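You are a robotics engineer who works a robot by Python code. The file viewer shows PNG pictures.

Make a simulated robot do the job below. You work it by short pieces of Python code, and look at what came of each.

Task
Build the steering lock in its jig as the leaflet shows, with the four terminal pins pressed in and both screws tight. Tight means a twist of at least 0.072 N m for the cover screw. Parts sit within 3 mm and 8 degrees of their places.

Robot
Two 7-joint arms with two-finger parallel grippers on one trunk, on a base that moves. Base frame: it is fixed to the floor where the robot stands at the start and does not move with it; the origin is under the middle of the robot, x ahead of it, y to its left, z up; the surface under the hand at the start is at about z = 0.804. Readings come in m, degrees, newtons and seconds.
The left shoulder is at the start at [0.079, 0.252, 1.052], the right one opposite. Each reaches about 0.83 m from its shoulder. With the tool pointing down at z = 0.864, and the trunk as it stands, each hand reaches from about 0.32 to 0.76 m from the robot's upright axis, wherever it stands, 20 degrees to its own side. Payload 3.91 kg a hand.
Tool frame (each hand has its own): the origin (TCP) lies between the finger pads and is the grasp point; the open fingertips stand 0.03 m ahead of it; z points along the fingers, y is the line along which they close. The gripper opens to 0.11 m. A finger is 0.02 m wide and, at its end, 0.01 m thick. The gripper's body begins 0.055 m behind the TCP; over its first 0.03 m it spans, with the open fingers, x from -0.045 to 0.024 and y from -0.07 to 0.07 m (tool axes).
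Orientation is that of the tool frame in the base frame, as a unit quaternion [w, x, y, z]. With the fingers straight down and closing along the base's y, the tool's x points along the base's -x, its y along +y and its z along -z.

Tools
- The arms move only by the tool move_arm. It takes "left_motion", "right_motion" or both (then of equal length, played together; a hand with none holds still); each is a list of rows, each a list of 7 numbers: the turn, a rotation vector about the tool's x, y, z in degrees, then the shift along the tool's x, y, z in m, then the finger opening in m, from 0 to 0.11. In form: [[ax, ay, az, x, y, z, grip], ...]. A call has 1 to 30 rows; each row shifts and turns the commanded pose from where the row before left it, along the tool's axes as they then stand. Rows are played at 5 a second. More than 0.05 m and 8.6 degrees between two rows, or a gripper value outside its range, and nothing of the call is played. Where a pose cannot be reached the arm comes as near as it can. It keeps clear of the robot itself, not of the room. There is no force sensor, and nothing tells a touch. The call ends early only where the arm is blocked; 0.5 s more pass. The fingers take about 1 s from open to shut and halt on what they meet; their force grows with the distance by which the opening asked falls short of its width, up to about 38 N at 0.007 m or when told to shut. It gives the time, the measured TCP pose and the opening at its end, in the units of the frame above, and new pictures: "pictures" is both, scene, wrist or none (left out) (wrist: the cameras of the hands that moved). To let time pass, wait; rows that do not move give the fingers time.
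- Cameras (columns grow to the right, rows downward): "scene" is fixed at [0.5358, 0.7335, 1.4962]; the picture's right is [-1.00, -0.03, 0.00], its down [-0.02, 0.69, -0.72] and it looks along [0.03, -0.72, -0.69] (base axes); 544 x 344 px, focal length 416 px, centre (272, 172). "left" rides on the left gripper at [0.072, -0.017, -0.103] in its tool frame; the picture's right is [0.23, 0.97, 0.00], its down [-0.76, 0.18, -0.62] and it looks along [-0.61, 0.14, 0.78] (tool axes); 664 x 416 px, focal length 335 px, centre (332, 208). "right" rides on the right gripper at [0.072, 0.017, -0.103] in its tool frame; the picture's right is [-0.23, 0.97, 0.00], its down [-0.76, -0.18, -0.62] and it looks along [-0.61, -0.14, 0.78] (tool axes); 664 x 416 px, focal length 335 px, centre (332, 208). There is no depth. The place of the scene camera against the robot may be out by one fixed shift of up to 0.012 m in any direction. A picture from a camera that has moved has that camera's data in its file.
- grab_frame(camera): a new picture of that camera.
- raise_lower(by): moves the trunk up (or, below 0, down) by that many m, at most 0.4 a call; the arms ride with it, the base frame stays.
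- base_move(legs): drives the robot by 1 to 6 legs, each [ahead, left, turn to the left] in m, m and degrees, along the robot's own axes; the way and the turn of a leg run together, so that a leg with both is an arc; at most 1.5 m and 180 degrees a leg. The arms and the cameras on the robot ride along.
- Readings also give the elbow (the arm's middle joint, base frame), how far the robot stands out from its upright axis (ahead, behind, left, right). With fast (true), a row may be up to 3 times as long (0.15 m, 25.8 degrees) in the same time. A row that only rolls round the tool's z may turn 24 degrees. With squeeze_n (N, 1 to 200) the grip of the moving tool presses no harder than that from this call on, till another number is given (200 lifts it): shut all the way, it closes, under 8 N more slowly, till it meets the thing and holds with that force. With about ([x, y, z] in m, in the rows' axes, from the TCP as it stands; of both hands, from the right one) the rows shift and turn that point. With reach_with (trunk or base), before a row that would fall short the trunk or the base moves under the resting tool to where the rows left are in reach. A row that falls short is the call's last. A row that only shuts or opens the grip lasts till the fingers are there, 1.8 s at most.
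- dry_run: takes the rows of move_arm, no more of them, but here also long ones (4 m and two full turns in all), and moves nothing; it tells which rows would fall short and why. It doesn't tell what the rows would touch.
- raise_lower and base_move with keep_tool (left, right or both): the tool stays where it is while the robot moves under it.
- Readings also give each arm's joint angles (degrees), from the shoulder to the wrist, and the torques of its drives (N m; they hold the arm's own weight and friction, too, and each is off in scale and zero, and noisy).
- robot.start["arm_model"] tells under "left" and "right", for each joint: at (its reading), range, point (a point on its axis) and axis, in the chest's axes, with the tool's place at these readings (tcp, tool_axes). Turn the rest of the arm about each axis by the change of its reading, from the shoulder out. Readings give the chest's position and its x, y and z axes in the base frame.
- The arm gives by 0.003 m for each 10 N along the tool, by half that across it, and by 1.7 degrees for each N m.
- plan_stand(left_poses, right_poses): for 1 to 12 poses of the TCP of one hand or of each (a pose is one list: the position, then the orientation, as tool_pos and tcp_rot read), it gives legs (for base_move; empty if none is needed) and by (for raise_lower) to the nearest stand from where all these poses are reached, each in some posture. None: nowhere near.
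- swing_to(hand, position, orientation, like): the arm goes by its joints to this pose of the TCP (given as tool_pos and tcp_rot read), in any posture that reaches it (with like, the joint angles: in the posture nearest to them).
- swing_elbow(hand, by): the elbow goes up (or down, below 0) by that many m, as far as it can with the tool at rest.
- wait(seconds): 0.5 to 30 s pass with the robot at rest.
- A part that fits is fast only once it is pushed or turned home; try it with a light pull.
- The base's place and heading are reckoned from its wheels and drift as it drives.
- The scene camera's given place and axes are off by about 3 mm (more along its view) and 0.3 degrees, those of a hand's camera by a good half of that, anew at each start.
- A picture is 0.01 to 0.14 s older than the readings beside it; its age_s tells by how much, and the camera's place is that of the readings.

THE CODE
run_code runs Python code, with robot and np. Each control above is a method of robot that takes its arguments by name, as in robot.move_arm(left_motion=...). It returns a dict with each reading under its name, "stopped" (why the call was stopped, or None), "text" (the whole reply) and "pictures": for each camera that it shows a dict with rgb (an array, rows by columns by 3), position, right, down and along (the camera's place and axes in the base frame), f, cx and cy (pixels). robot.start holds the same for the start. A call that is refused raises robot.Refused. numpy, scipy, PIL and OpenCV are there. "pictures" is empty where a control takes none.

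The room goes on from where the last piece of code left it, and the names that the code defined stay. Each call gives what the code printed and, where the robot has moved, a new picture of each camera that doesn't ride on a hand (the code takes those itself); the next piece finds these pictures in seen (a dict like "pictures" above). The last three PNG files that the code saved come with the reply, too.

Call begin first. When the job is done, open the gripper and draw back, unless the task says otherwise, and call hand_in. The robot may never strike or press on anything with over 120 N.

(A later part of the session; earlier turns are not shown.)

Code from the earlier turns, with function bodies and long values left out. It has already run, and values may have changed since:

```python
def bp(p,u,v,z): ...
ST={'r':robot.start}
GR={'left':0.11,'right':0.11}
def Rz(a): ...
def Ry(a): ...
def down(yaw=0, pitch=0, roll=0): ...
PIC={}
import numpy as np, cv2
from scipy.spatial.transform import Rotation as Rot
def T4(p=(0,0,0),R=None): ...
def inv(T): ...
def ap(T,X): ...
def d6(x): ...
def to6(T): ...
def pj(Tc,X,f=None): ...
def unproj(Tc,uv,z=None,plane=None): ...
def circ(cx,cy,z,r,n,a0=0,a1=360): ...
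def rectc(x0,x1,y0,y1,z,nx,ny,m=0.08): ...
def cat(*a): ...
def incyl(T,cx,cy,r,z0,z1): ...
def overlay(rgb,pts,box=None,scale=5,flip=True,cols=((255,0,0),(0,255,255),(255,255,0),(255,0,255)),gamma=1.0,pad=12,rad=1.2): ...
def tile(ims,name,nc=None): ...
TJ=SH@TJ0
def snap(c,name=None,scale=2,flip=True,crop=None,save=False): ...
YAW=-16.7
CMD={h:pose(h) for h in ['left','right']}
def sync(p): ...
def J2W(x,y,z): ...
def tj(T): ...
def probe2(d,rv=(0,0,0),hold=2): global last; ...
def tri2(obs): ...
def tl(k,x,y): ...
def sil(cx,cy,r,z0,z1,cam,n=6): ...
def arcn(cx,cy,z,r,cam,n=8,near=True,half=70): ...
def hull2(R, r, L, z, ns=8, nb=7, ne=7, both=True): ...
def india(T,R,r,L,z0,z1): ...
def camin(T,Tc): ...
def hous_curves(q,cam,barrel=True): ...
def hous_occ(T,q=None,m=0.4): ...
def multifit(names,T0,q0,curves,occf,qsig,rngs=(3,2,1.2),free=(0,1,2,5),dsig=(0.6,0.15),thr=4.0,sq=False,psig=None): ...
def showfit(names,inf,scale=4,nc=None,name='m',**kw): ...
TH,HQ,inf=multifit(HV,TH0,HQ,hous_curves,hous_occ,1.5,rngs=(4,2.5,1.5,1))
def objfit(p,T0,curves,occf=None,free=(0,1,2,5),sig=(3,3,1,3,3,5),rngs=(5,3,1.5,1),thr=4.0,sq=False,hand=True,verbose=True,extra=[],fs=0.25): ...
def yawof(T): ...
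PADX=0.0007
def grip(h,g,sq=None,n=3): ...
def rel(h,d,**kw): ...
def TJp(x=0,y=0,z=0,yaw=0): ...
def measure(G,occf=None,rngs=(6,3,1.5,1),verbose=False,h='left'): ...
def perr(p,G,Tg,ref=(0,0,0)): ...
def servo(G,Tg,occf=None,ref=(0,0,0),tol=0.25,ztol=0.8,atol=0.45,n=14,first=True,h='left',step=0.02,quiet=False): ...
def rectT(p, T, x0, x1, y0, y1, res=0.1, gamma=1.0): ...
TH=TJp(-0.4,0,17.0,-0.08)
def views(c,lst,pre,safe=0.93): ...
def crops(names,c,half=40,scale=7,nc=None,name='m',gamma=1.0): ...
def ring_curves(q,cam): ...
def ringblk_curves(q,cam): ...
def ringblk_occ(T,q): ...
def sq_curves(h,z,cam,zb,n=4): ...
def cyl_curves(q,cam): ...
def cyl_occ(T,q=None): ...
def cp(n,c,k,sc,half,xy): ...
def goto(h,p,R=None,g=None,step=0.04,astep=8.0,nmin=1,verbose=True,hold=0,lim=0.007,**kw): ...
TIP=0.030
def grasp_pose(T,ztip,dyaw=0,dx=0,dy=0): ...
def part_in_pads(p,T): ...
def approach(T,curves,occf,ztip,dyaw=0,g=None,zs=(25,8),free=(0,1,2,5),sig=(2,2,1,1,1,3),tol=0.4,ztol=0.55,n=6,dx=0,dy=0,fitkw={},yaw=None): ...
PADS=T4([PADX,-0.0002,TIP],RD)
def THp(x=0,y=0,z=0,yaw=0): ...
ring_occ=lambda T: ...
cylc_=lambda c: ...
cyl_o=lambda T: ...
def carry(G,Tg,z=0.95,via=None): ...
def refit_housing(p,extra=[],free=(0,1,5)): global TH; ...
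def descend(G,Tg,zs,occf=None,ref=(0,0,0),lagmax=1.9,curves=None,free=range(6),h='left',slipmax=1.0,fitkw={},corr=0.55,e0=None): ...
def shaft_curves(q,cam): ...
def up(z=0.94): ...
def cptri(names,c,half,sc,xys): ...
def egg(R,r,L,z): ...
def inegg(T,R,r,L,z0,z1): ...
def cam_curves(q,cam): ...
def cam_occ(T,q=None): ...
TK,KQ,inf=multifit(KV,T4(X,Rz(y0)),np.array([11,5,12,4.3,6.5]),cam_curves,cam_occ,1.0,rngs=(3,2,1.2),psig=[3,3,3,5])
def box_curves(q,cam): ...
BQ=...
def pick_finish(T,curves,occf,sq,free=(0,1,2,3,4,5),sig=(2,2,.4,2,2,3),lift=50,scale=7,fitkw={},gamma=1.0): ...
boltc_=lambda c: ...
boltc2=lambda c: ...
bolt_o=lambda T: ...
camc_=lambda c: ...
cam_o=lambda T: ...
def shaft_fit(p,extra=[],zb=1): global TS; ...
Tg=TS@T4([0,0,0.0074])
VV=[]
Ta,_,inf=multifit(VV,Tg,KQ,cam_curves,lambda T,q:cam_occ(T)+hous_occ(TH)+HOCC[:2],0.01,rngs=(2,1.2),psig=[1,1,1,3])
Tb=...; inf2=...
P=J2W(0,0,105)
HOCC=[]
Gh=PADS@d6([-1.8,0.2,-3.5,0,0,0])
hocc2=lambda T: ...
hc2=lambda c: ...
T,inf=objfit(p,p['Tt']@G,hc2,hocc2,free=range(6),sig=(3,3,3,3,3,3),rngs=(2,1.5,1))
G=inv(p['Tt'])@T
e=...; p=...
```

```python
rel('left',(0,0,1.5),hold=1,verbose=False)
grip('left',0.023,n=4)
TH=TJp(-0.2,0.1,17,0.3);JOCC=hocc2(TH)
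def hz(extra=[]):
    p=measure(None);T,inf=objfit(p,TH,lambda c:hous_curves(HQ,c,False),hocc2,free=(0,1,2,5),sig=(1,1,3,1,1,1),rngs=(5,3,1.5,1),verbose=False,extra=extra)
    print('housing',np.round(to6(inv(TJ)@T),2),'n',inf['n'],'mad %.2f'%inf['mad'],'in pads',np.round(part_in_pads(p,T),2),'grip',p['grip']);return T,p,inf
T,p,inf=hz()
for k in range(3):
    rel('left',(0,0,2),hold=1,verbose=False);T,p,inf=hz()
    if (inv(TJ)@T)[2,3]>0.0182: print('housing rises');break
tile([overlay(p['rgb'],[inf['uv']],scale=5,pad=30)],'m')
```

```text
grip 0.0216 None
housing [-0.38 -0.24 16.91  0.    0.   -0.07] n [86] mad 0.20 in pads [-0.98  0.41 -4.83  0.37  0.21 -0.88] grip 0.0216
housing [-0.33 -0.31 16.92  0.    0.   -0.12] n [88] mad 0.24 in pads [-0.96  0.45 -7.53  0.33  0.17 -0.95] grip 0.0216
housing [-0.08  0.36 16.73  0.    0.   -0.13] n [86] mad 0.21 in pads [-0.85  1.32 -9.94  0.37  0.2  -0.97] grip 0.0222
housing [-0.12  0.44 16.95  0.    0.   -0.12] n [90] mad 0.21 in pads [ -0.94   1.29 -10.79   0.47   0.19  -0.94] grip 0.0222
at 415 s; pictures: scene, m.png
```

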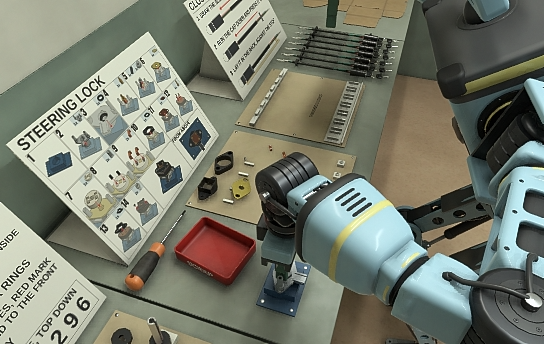

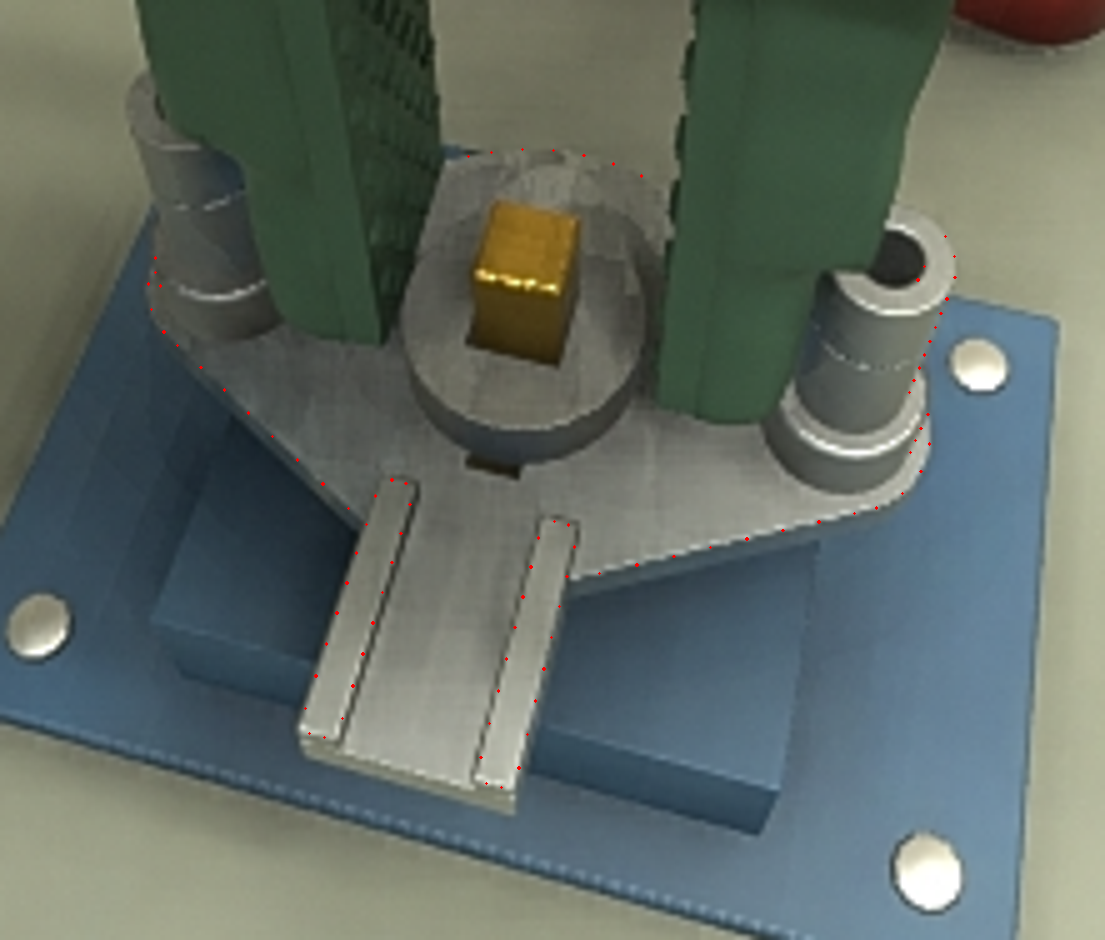

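```python
rel('left',(0.2,0.8,6),hold=1,verbose=False);T,p,inf=hz()
assert (inv(TJ)@T)[2,3]<0.018
rel('left',(0,0,30),hold=1,step=0.008,verbose=False);T,p,inf=hz()
assert (inv(TJ)@T)[2,3]<0.018
grip('left',0.06)
T,p,inf=hz();sync(p);TH=TJp(*to6(inv(TJ)@T)[:2],17,to6(inv(TJ)@T)[5]);JOCC=hocc2(TH)
Ta,inf=objfit(p,THp(0,0,7.4),camc_,lambda T:cam_occ(T)+[incyl(TH,0,0,5.5,0,21)],sig=(1,1,1,1,1,3),rngs=(3,1.5,1));print('cam',to6(inv(TH)@Ta))
tile([overlay(p['rgb'],[inf['uv']],scale=6,pad=40)],'m0')
s=snap('scene','sc');bc=bp(s,339.5,269.5,0.805)+np.array([-0.002,0.0,0]);print(bc, ap(inv(TJ),bc))
goto('left',[bc[0]+0.01,bc[1],0.92],down(YAW),verbose=False,hold=1)
p=snap('left','a',save=True,crop=(150,0,520,240),scale=3)
```

```text
housing [-0.1   0.42 16.98  0.    0.   -0.14] n [98] mad 0.20 in pads [ -0.43  -0.61 -16.89   0.47   0.18  -0.95] grip 0.0222
housing [-0.13  0.42 17.02  0.    0.   -0.12] n [141] mad 0.18 in pads [  0.09  -0.   -47.15   0.45   0.23  -0.94] grip 0.0222
grip 0.0602 None
housing [-0.16  0.43 17.09  0.    0.   -0.11] n [162] mad 0.18 in pads [  0.01  -0.03 -46.95   0.45   0.24  -0.94] grip 0.0602
objfit [-0.47  0.3  -0.19  0.13] sd [0.14 0.05 0.39 0.61] n [61] mad 0.15
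cam [-0.4677  0.2962  7.2137  0.      0.      0.1257]
[0.4192 0.2793 0.805 ] [-0.0923 -0.0659 -0.0162]
at 419 s; pictures: scene, m0.png, a.png
```

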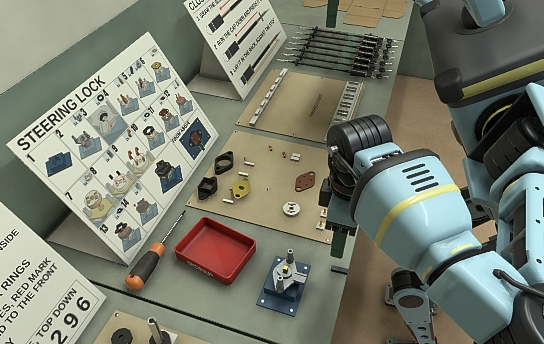

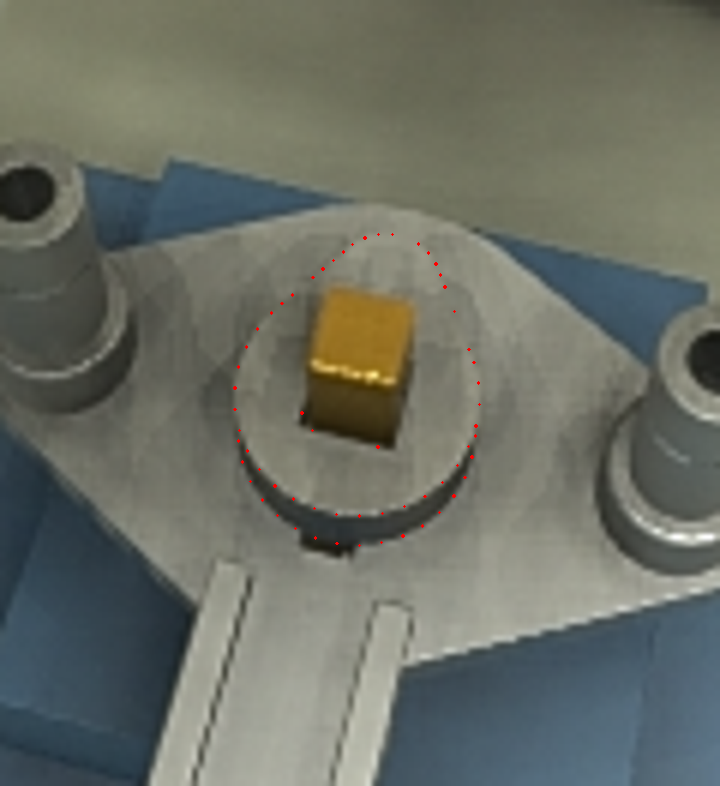

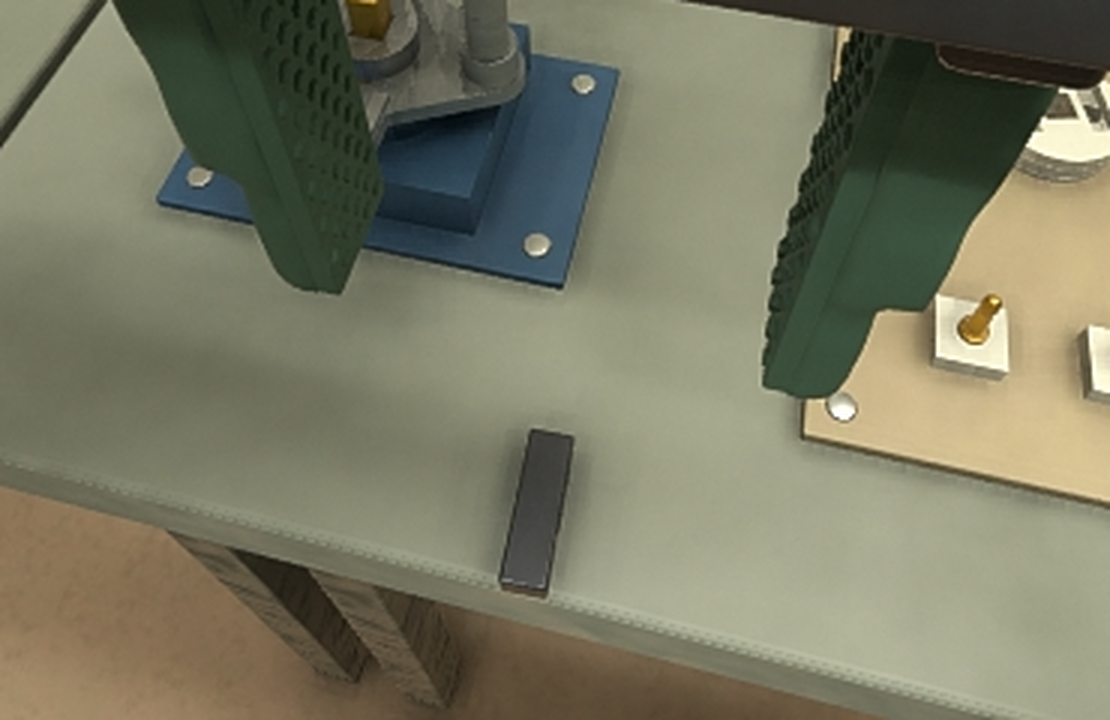

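```python
A=unproj(p['Tc'],[520-552/3,240-433/3],0.8073);B_=unproj(p['Tc'],[520-525/3,240-584/3],0.8073);print(A,B_,np.linalg.norm(A-B_))
TB=T4((A+B_)/2,Rz(np.degrees(np.arctan2(*(A-B_)[[1,0]]))))
TB,inf=objfit(p,TB,boltc2,None,sig=(2,2,1,1,1,3));print(to6(TB))
TB,p,inf=approach(TB,boltc2,None,-3.3,zs=(30,8),sig=(2,2,1,1,1,1),g=0.022)
G=pick_finish(TB,boltc2,None,15,free=(0,1),lift=60)
```

```text
[0.4372 0.281  0.8073] [0.4072 0.2879 0.8073] 0.030725489696374685
objfit [-0.09  0.25 -0.13 -1.03] sd [0.15 0.05 0.53 0.24] n [52] mad 0.14
[422.1532 284.7262 807.1651   0.       0.     -13.871 ]
objfit [ 0.52 -0.11 -0.25  0.2 ] sd [0.15 0.05 0.35 0.19] n [52] mad 0.12
objfit [ 0.28 -0.05 -1.26  0.77] sd [0.15 0.05 0.32 0.21] n [52] mad 0.26
 at part: tool err [-0.11  1.15  1.12] in pads [-0.11 -1.15  4.42  0.    0.    0.36] sd [0.16 0.05 0.31 0.22] mad 0.35
 at part: tool err [ 0.65 -0.12 -0.22] in pads [0.65 0.12 3.08 0.   0.   0.18] sd [0.15 0.06 0.3  0.22] mad 0.34
grip 0.009 None
objfit [-0.03  0.15] sd [0.05 0.06] n [17] mad 0.17
in pads [0.63 0.26 3.08 0.   0.   0.27] grip 0.009
at 427 s; pictures: scene, m.png
```

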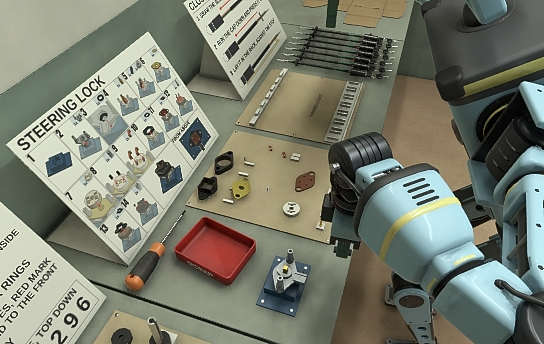

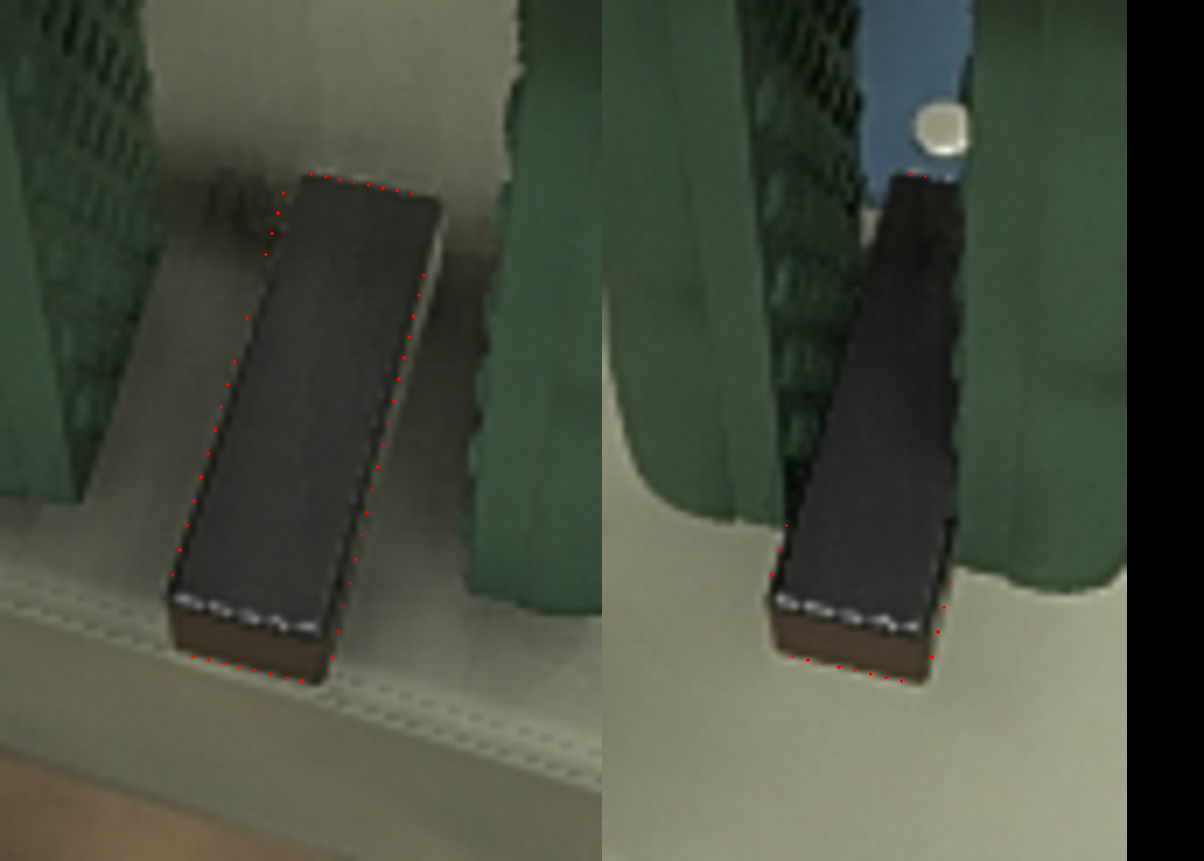

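```python
Tg=THp(-29.0,0,7.0)
carry(G,Tg,0.93)
p,e=servo(G,Tg@T4([0,0,0.02]),bolt_o,tol=1,quiet=True)
p,e=servo(G,Tg@T4([0,0,0.0085]),bolt_o,tol=0.4,n=20,quiet=True)
p,e=descend(G,Tg,[6,4,2.5,1.2],bolt_o,e0=e,lagmax=1.5)
Tg=THp(-28.0,0,7.0)
p,e=servo(G,Tg@T4([0,0,0.001]),bolt_o,tol=0.5,n=3,ztol=1)
p,e=descend(G,Tg,[0,-0.8],bolt_o,e0=e,lagmax=1.2)
tile([overlay(p['rgb'],[pj(p['Tc'],ap(Tg,rectc(-16,16,-5,5,-7,8,4)[:,0]))],scale=7,pad=30)],'m')
```

```text
servo 1 [-0.47 -0.48 -0.19 -0.11 -0.15 -0.07] n 123 mad 0.13
 servo 6 [ 0.27 -0.18 -0.79  0.31  0.42 -0.08] n 112 mad 0.16
 z cmd 6.0 is [ 0.49 -0.14  6.87  0.29  0.5  -0.12] lag 0.87  tq [9.97, 0.34, 7.79, 1.48]
 z cmd 4.0 is [ 0.57 -0.13  4.61  0.25  0.51 -0.11] lag 0.61  tq [9.75, 1.03, 7.88, 1.36]
 z cmd 2.5 is [ 0.56 -0.07  3.46  0.24  0.42 -0.12] lag 0.96  tq [9.82, 0.02, 7.79, 1.31]
 z cmd 1.2 is [ 0.58 -0.15  2.41  0.35  0.4  -0.07] lag 1.21  tq [9.98, -0.11, 7.75, 1.23]
 servo 0 [-0.53  0.05  1.38 -0.26  0.23 -0.13] n 114 mad 0.13
 servo 1 [ 1.32 -0.42 -0.24 -0.15  0.22 -0.1 ] n 117 mad 0.13
 servo 2 [-0.59  0.54 -0.33 -0.23  0.25 -0.09] n 115 mad 0.17
 z cmd 0.0 is [-0.58  0.55  0.51 -0.19  0.26 -0.1 ] lag 0.51  tq [9.47, 0.09, 7.44, 1.39]
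 z cmd -0.8 is [-0.49  0.23  0.56 -0.1   0.23 -0.03] lag 1.36  tq [8.11, -0.65, 6.27, 1.9]
 -> contact
at 440 s; pictures: scene, m.png
```

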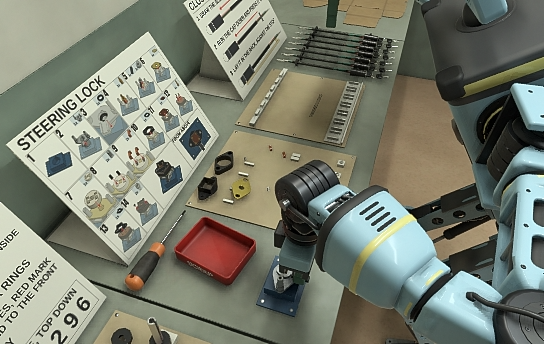

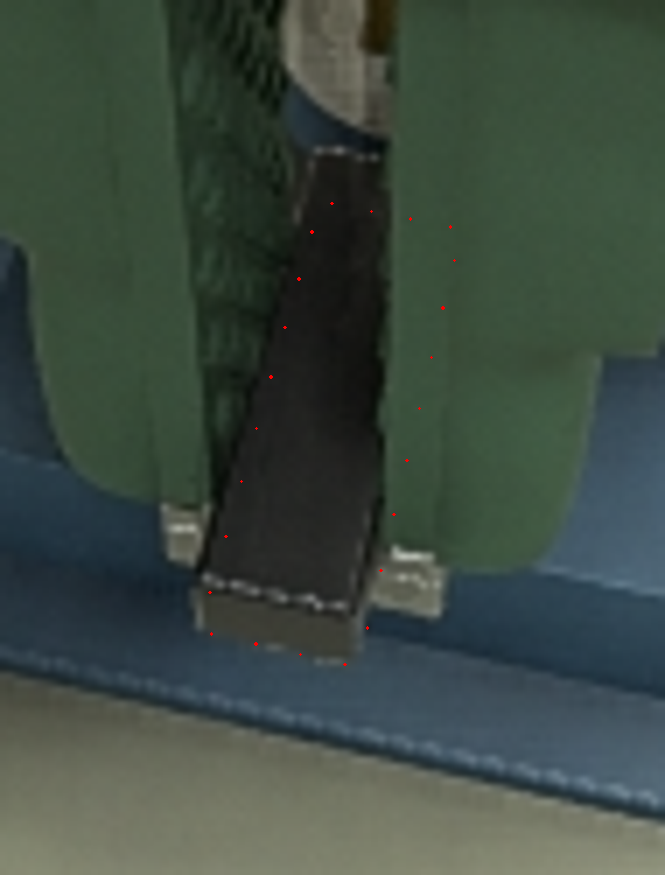

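```python
rel('left',(0,0,1.2),hold=1,verbose=False)
grip('left',0.016)
rel('left',(0,0,10),hold=1,step=0.005,verbose=False)
T,p,inf=hz(bolt_o(Tg));assert (inv(TJ)@T)[2,3]<0.018
rel('left',(0,0,32),hold=1,step=0.01,verbose=False)
r=grip('left',0.07);assert r['left_grip_width']>0.065
JOCC=hocc2(TH)+bolt_o(Tg);HOCC=[incyl(TH,0,0,6,0,21)]+bolt_o(Tg)+cam_o(THp(z=7.4))
VV=[]
for i,(y,pt) in enumerate([(YAW,0),(YAW+60,25)]):
    R=down(y,pt);goto('left',ap(TH,[-0.008,0,0.01])-R@np.array([0,0,0.075]),R,hold=1,verbose=False)
    p=measure(None,verbose=True);sync(p);refit_housing(p);PIC['v%d'%i]=p;VV.append('v%d'%i)
Ta,_,inf=multifit(VV,THp(z=7.4),KQ,cam_curves,lambda T,q:cam_occ(T)+hous_occ(TH)+HOCC[:2],0.01,rngs=(2,1.2),psig=[1,1,1,3]);print('cam',to6(inv(TH)@Ta))
Tb,_,inf2=multifit(VV,THp(-28.5,0,7),BQ,lambda q,c:rectc(-15.8,15.8,-4.8,4.8,0,16,8,0.15),lambda T,q:cam_occ(Ta),0.01,rngs=(2,1.2),psig=[1,1,1,3]);print('bolt',to6(inv(TH)@Tb))
tile([overlay(PIC[k]['rgb'],[inf['uv'][i],inf2['uv'][i]],scale=6,pad=30) for i,k in enumerate(VV)],'m0')
yc=unproj(PIC['s5']['Tc'],[604-609/3,250-366/3],0.808);print(yc)
up(0.93);goto('left',[0.55,0.25,0.93],down(YAW),verbose=False);goto('left',[yc[0],yc[1],0.92],down(YAW),g=0.1,verbose=False)
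YV=views(yc,[(YAW,0,0,0.07),(YAW,38,0,0.07),(YAW-80,30,0,0.075),(YAW+50,10,0,0.07)],'p')
crops(YV,yc,name='m1',half=85,scale=4,nc=2)
```

```text
grip 0.0159 None
housing [-0.49  0.18 17.43  0.    0.    0.47] n [32] mad 0.21 in pads [ 28.72  -0.04 -12.91   0.18  -0.3    0.94] grip 0.0159
grip 0.0703 None
locate [-0.14 -0.1   0.09 -0.07 -0.23  0.06] n [134] mad 0.13 sd [0.05 0.06 0.12 0.13 0.13 0.05]
objfit [-0.18 -0.31  0.57] sd [0.03 0.02 0.05] n [154] mad 0.18
housing in jig [-0.33  0.11 17.    0.    0.    0.47]
locate [ 0.83 -0.11 -1.48 -0.11 -0.08  0.13] n [68] mad 0.11 sd [0.09 0.11 0.16 0.08 0.15 0.11]
objfit [0.09 0.43 0.06] sd [0.03 0.04 0.05] n [138] mad 0.29
housing in jig [-0.25  0.55 17.    0.    0.    0.52]
fit n [51, 38] mad 0.22
cam [-0.1872 -0.5169  7.758   0.      0.      0.7643]
fit n [48, 46] mad 0.19
bolt [-28.5347  -0.3461   7.2886   0.       0.      -0.2114]
[0.6283 0.0797 0.808 ]
at 462 s; pictures: scene, m1.png
```

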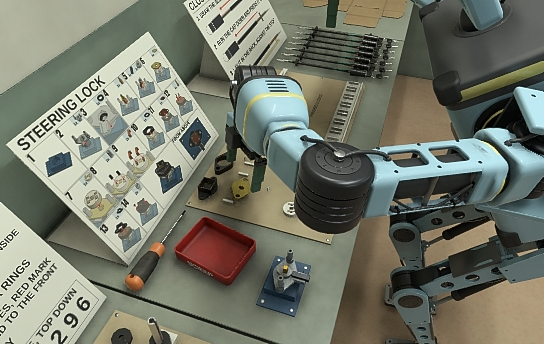

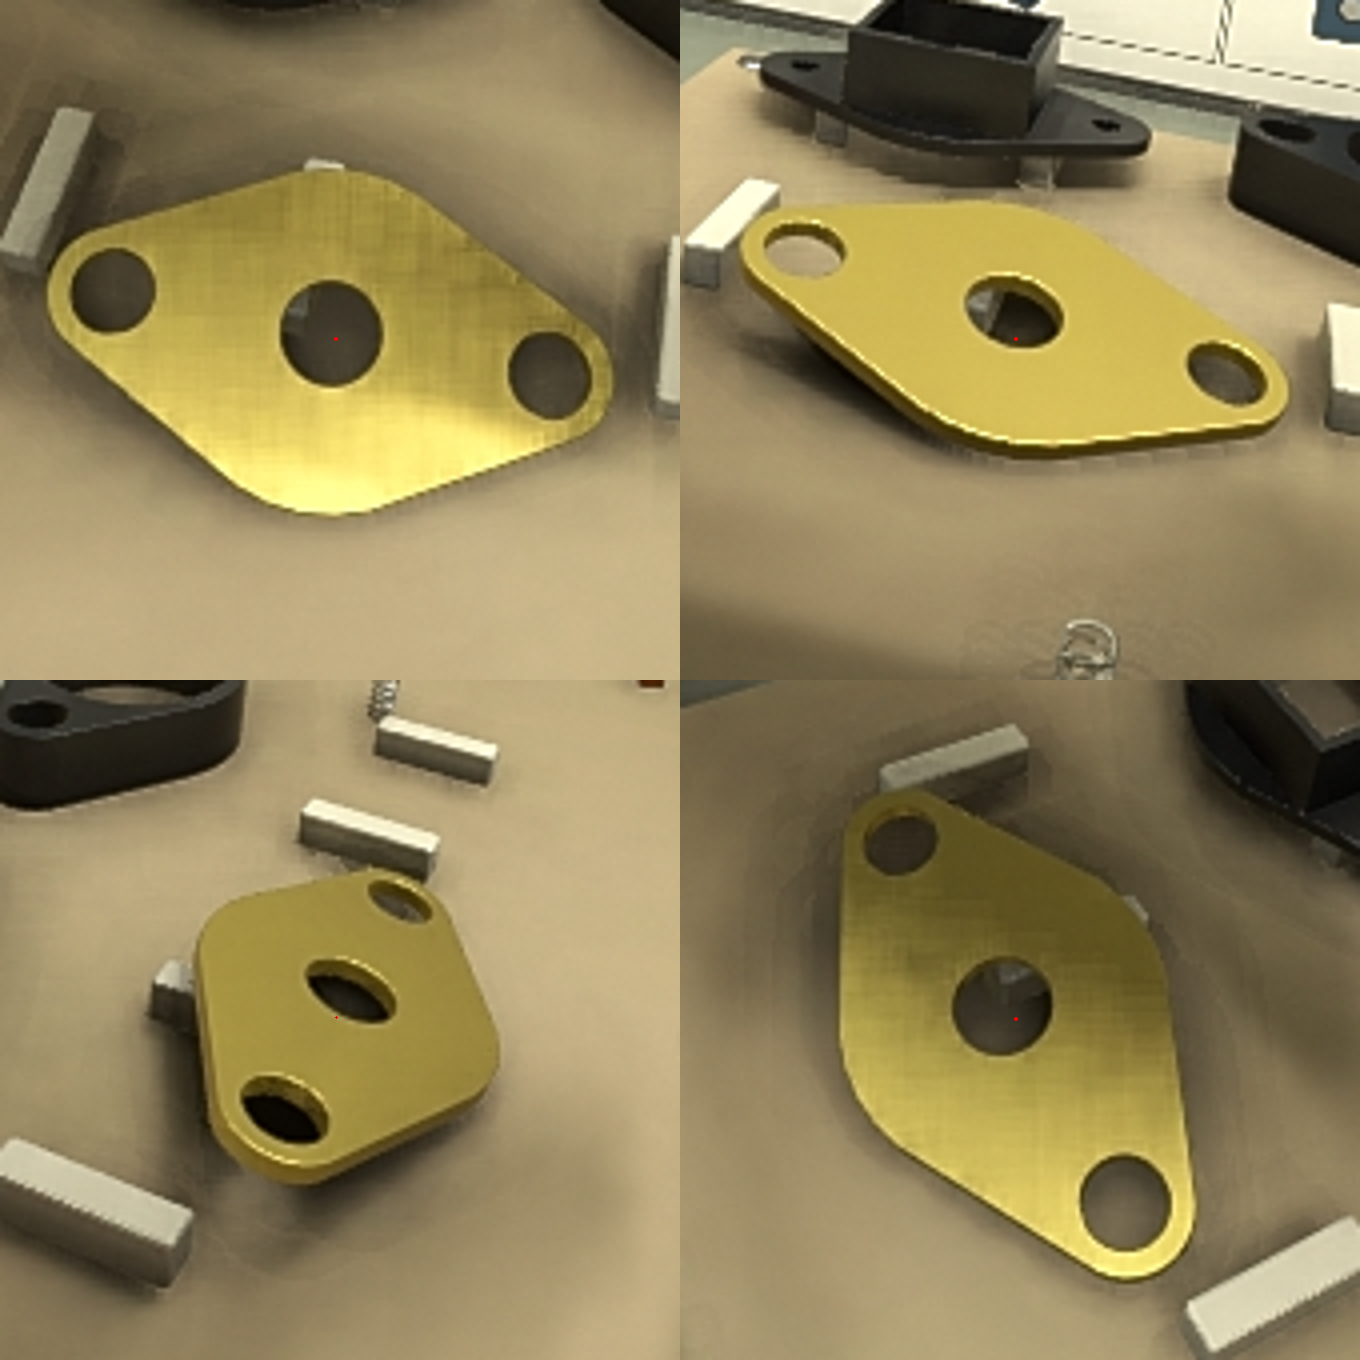

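```python
def ttri(names,c,half,sc,nc,xys):
    w=2*half*sc
    return tri2([(PIC[n]['Tc'],pj(PIC[n]['Tc'],c)-(np.array(xy)-[(k%nc)*w+w/2,(k//nc)*w+w/2])/sc) for k,(n,xy) in enumerate(zip(names,xys))])
def plate_curves(q,cam,center=True):
    R,r,L,t,hp,hc=q[:6]
    c=[hull2(R,r,L,0,10,9,9),hull2(R,r,L,-t,10,9,9)]
    # keep only the outline: top edge on the far side, bottom edge on the near side
    top,bot=c;tg=top[:,1]-top[:,0];n=np.stack([tg[:,1],-tg[:,0]],1);n*=np.sign((n*top[:,0,:2]).sum(1))[:,None]
    top0=hull2(22,8.5,29,0,10,9,9);tg=top0[:,1]-top0[:,0];n=np.stack([tg[:,1],-tg[:,0]],1);n*=np.sign((n*top0[:,0,:2]).sum(1))[:,None]
    near=(n*(np.array(cam[:2])*1e-3-top0[:,0,:2])).sum(1)>0
    c=[np.where(near[:,None,None],bot,top)]
    for y,rr in ((L,hp),(-L,hp))+(((0,hc),) if center else ()):
        c+=[arcn(0,y,0,rr,cam,10,True,75),arcn(0,y,-t,rr,cam,8,False,55)]
    return cat(*c)
Xc,_=ttri(YV,yc,85,4,2,[(331,333),(1014,311),(350,989),(1003,1006)]);XL,_=ttri(YV,yc,85,4,2,[(113,290),(805,248),(286,1110),(901,841)]);XR,_=ttri(YV,yc,85,4,2,[(550,375),(1226,373),(401,901),(1126,1202)])
print(Xc,XL,XR,np.linalg.norm(XL-XR))
ey=(XL-XR)/np.linalg.norm(XL-XR);ex=np.cross(ey,[0,0,1]);ex/=np.linalg.norm(ex)
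T0=T4(Xc,np.stack([ex,ey,np.cross(ex,ey)],1)@Ry(-13))
TY,YQ,inf=multifit(YV,T0,np.array([22,8.5,29,2,5.5,6.7]),plate_curves,lambda T,q:[],np.array([.5,.5,.1,.5,.5,.5]),rngs=(5,3,2,1.2),free=range(6),psig=[3,3,3,5,8,5])
print(YQ,inf['sd'][:12],TY[:3,3],Rot.from_matrix(TY[:3,:3]).as_euler('ZYX',degrees=True));showfit(YV,inf,4,nc=2,name='m1')
for nm,pt in dict(front=(-22,0,-2),back=(22,0,-2),left=(0,37.5,-2),right=(0,-37.5,-2)).items():print(nm,ap(TY,np.array(pt)*1e-3))
bars=[tri2([(PIC[n]['Tc'],pj(PIC[n]['Tc'],yc)-(np.array(xy)-c)/4) for n,xy,c in o]) for o in [[('p0',(22,256),(340,340)),('p1',(703,247),(1020,340)),('p2',(178,1222),(340,1020)),('p3',(884,775),(1020,1020))],[('p0',(78,110),(340,340)),('p1',(766,183),(1020,340)),('p2',(8,1152),(340,1020)),('p3',(1020,735),(1020,1020))]]]
print([(ap(inv(TY),b[0])*1e3,b[0]) for b in bars])
```

```text
[0.6268 0.0808 0.8133] [0.6326 0.109  0.8168] [0.6209 0.0526 0.8099] 0.05799412926620854
fit n [130, 130, 130, 130] mad 0.14
[21.7205  8.2449 28.9783  0.4337  5.5443  6.7294] [0.0537 0.0321 0.0665 0.0519 0.0236 0.03   0.3182 0.3111 0.4359 0.1203 0.1596 0.092 ] [0.6264 0.0803 0.8134] [-13.3704 -13.1929   7.0244]
front [0.6061 0.0854 0.8064]
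back [0.6478 0.0755 0.8165]
left [0.6345 0.1169 0.8159]
right [0.6194 0.044  0.807 ]
[(array([ 4.0343, 44.3317, -8.0365]), array([0.6412, 0.123 , 0.8118])), (array([ 26.252 ,  42.2638, -13.0674]), array([0.6631, 0.1164, 0.8118]))]
at 462 s; pictures: m1.png
```

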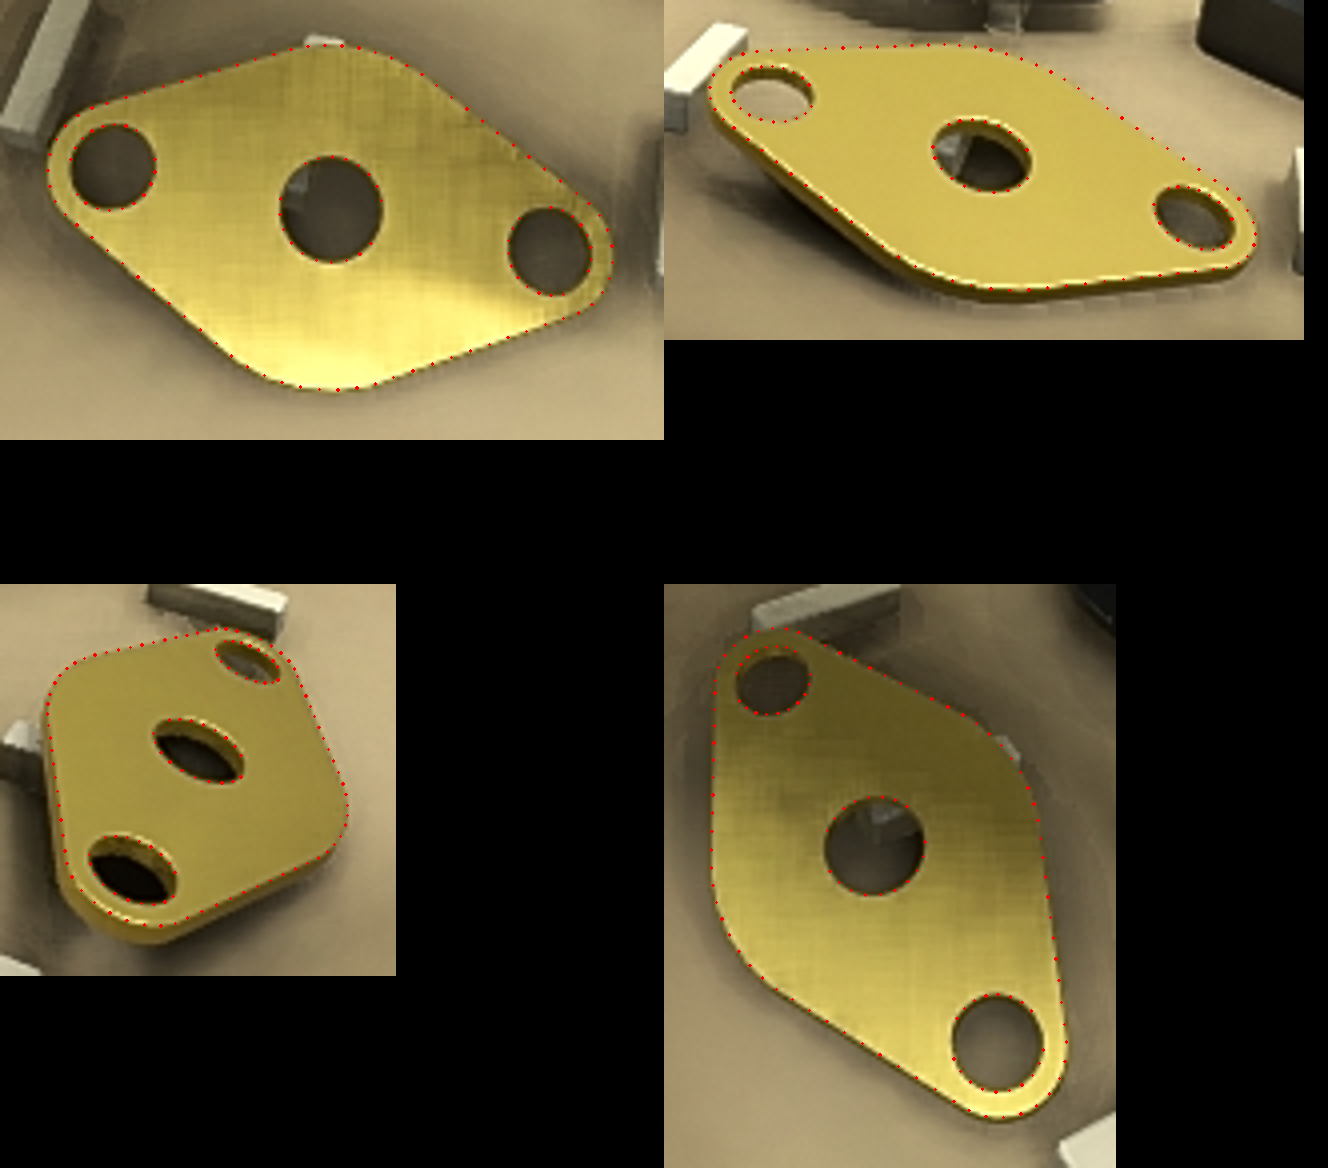

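```python
YQ2=np.array([21.72,8.25,29,0.43,5.54,6.73])
yel_c=lambda c:plate_curves(YQ2,c)
def yel_pose(T,ang=-24,tilt=5.5,clear=0.4,half=25.0):
    zb=ap(T,np.array([-19.2,-10.1,-2])*1e-3)[2]
    d=T[:3,:3]@np.array([np.cos(np.radians(ang)),np.sin(np.radians(ang)),0]);yw=np.degrees(np.arctan2(d[1],d[0]))+90
    R=down(yw,0,-tilt)
    c=ap(T,[0,0,-0.001]);
    # pad centre: on the tool axis through the plate's centre
    s=0.0
    for k in range(3):
        P=c+R[:,2]*s;co=np.array([P+R@np.array([a,b,0])*1e-3 for a in(-10,10) for b in(-half-10,half+10)])
        s+=(co[:,2].min()-zb-clear*1e-3)
    P=c+R[:,2]*s
    return P-R@np.array([PADX,-0.0002,TIP]),R,zb
P,R,zb=yel_pose(TY);Tt=T4(P,R);print(P,zb,'y axis',R[:,1])
print('plate in pads',to6(inv(Tt@PADS)@TY))
fp=cat(*[rectc(-9.3,10.7,s*21.7,s*35,30,8,6) for s in(1,-1)])[:,0]
for s in(1,-1):print('contact',ap(inv(Tt),ap(TY,np.array([s*21.7*np.cos(np.radians(-24)),s*21.7*np.sin(np.radians(-24)),-2])*1e-3))*1e3)
print((ap(Tt,fp)[:,2]-zb).reshape(2,-1).min(1))
tile([overlay(PIC[k]['rgb'],[pj(inf['Tc'][i],ap(Tt,fp))],scale=4,pad=40) for i,k in enumerate(YV) if i in(0,2)],'m1')
```

```text
[0.6249 0.0826 0.8395] 0.8058821107134401 y axis [-0.7896  0.6061 -0.0958]
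plate in pads [ -0.2042   0.0634   3.7861   3.5025 -12.5675 -65.3511]
contact [  0.4958 -21.9179  26.7631]
contact [ 0.4958 21.3911 29.5722]
[0.0004 0.0058]
at 462 s; pictures: m1.png
```

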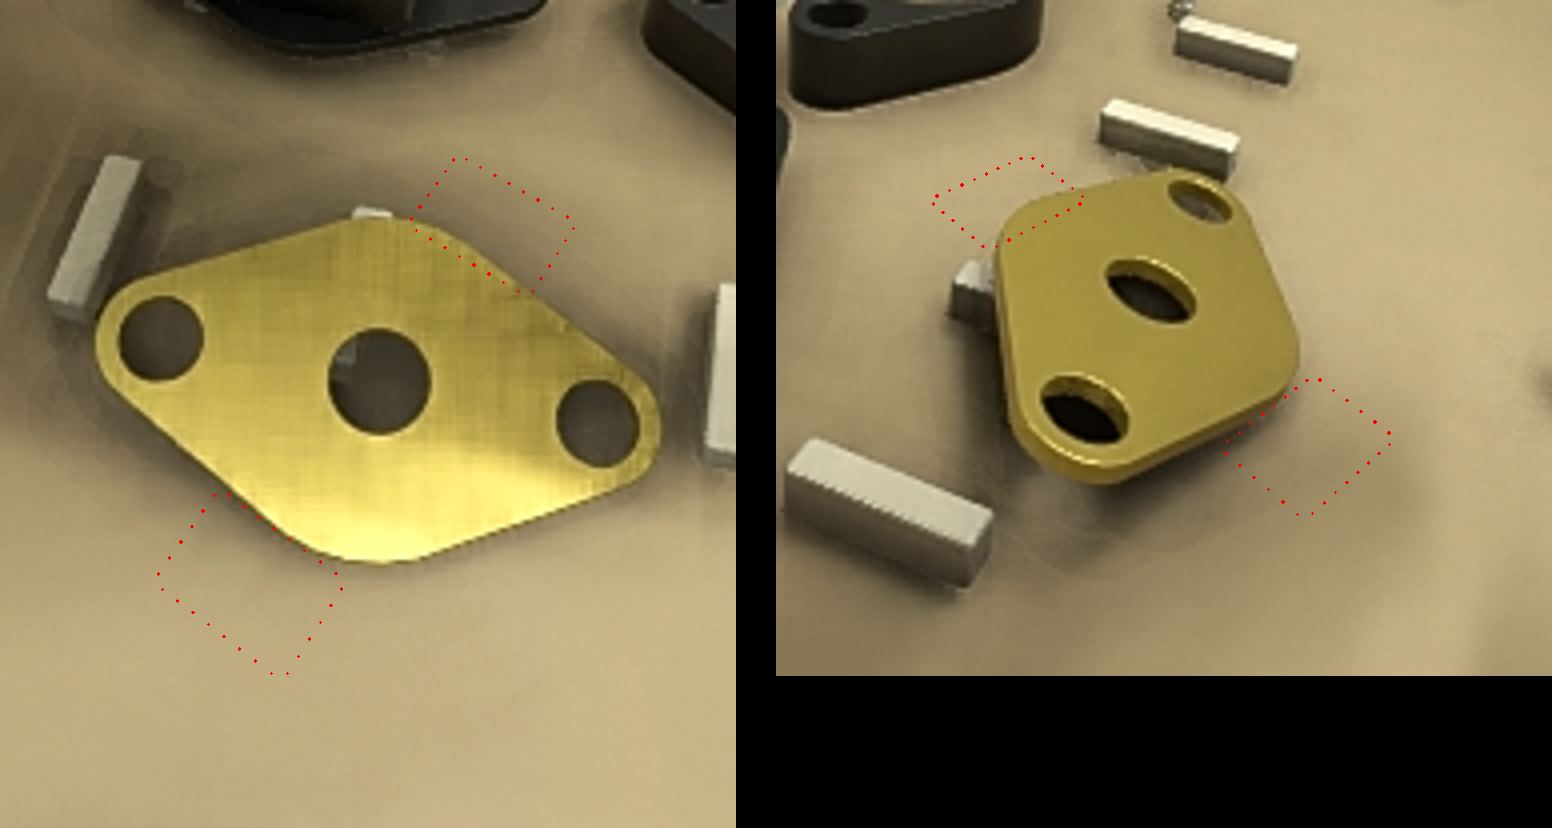

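```python
up(0.91)
P,R,zb=yel_pose(TY,tilt=4,clear=0.3)
goto('left',P+[0,0,0.06],R,g=0.052,verbose=False,hold=2)
for dz in(0.025,0.008,0.002,0,0,0,0):
    P,R,zb=yel_pose(TY,tilt=4,clear=0.3);goto('left',P+[0,0,dz],R,hold=1,verbose=False,step=0.01)
    p=snap('left','a');TY,inf=objfit(p,TY,yel_c,None,free=range(6),sig=(2,2,2,.3,.3,.3),verbose=False)
    P,R,zb=yel_pose(TY,tilt=4,clear=0.3);e=R.T@(CMD['left'][0]-P)*1e3;print(dz,np.round(e,2),inf['n'],np.round(inf['sd'],2),inf['mad'])
    if dz==0 and abs(e[2])<0.45 and abs(e[1])<0.6:break
G=pick_finish(TY,yel_c,None,15,sig=(2,2,2,5,5,3),scale=5,lift=60,fitkw=dict(rngs=(8,5,3,1.5,1)))
```

```text
0.025 [ -0.77  -1.94 -25.79] [130] [0.03 0.04 0.16 0.21 0.27 0.07] 0.15667021469275216
0.008 [ 0.6  -0.53 -7.67] [122] [0.02 0.04 0.15 0.22 0.26 0.07] 0.17864931498117306
0.002 [-1.01 -0.05 -1.68] [123] [0.02 0.03 0.13 0.2  0.25 0.06] 0.15572774612357146
0 [ 0.45  0.24 -0.65] [120] [0.02 0.04 0.13 0.21 0.25 0.07] 0.16178991593076072
0 [0.53 0.31 0.36] [113] [0.02 0.04 0.13 0.22 0.25 0.06] 0.09853432703193751
grip 0.0431 None
objfit [-0.44  0.27 -0.37 -0.23  0.85  0.09] sd [0.03 0.05 0.18 0.33 0.67 0.08] n [104] mad 0.21
in pads [  0.47   0.26   4.89   2.42 -12.92 -64.73] grip 0.0431
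at 471 s; pictures: scene, m.png
```

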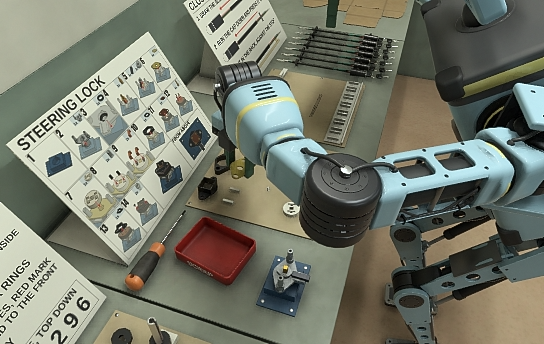

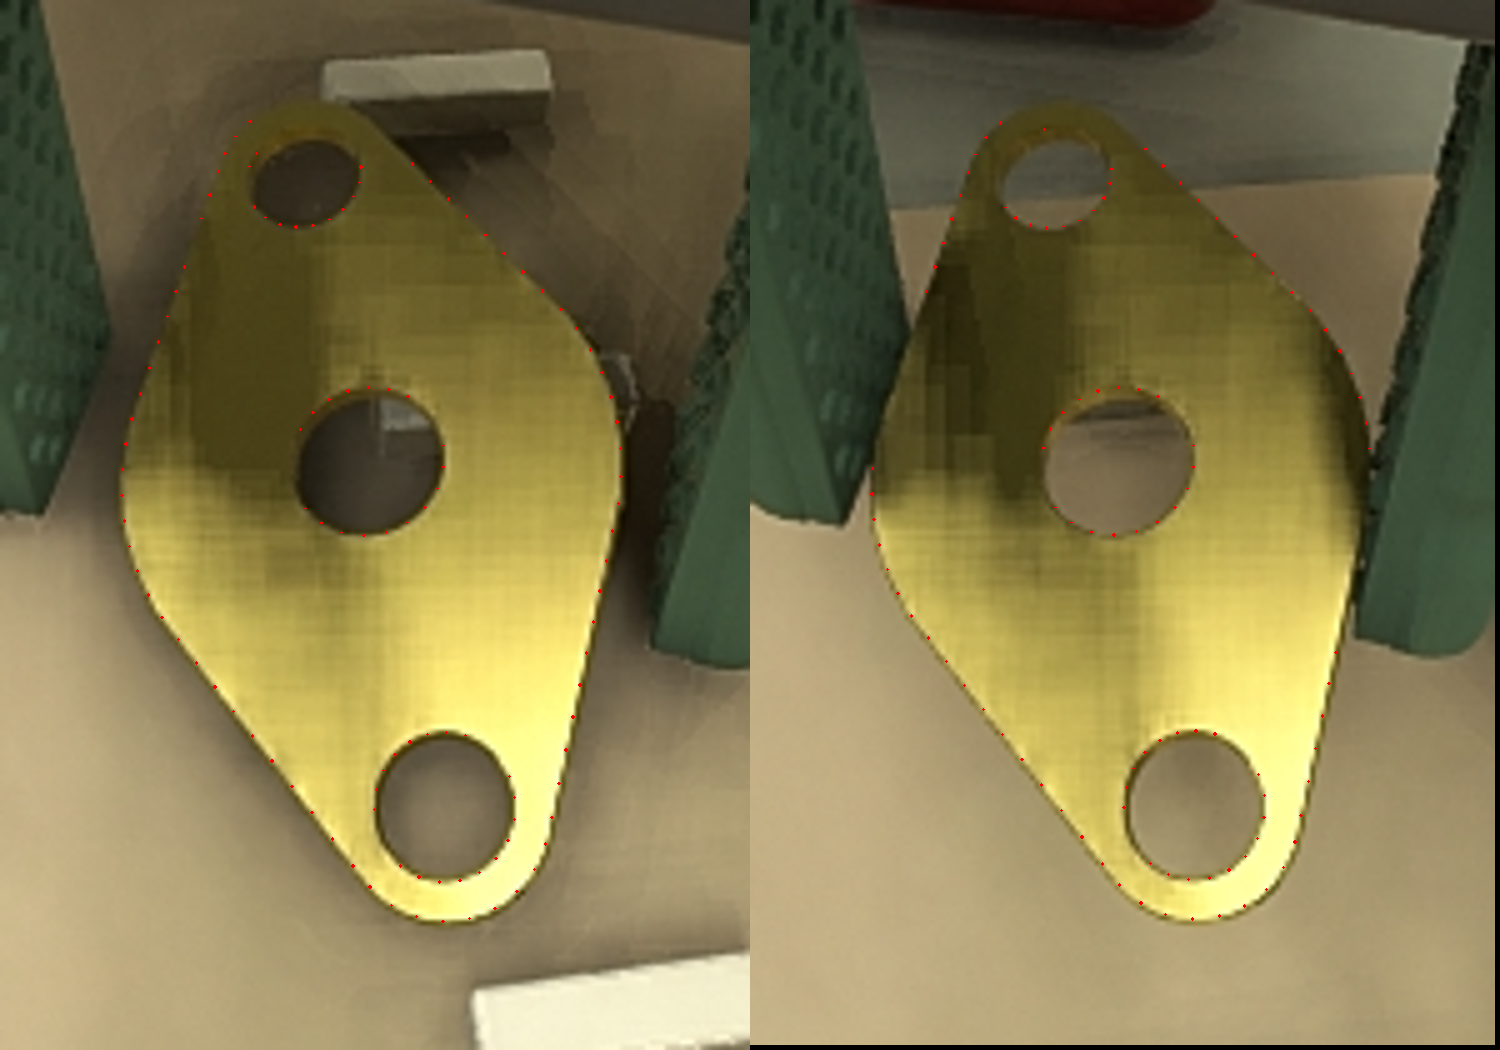

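```python
yel_o=lambda T:[india(T,22.5,9,29,-2.5,0.5)]
Tg=THp(z=10)
carry(G,Tg,0.94)
p,e=servo(G,Tg@T4([0,0,0.045]),yel_o,tol=1,quiet=True)
T,inf=objfit(p,p['Tt']@G,yel_c,None,free=range(6),sig=(1,1,1,1,1,1),rngs=(3,1.5,1));G=inv(p['Tt'])@T;print(part_in_pads(p,T))
print('locate sd',p['inf']['sd'])
refit_housing(p,yel_o(T))
Tg=THp(z=10)
p,e=servo(G,Tg@T4([0,0,0.024]),yel_o,tol=0.25,n=25,quiet=True,atol=0.35)
pt=cat(circ(0,29,30,5,16),circ(0,-29,30,5,16),circ(0,29,30,2.57,8),circ(0,-29,30,2.57,8))[:,0]
tile([overlay(p['rgb'],[pj(p['Tc'],ap(TH,pt)),pj(p['Tc'],p['C'][p['inf']['ms'][0][0],0])],scale=5,pad=20)],'m')
```

```text
servo 1 [ 0.18  0.26 -0.02  0.28 -0.07 -0.15] n 99 mad 0.14
objfit [-0.09 -0.16  0.25 -0.08 -0.89 -0.07] sd [0.03 0.05 0.18 0.27 0.51 0.07] n [109] mad 0.22
[  0.2461   0.2886   5.0988   1.8556 -13.6726 -64.8391]
locate sd [0.0706 0.0466 0.1852 0.1506 0.1847 0.0535]
objfit [-0.03 -0.37  0.23] sd [0.07 0.07 0.15] n [37] mad 0.38
housing in jig [-0.28  0.18 17.    0.    0.    0.75]
 servo 3 [ 0.22 -0.07 -0.7  -0.02 -0.1  -0.17] n 113 mad 0.16
at 478 s; pictures: scene, m.png
```

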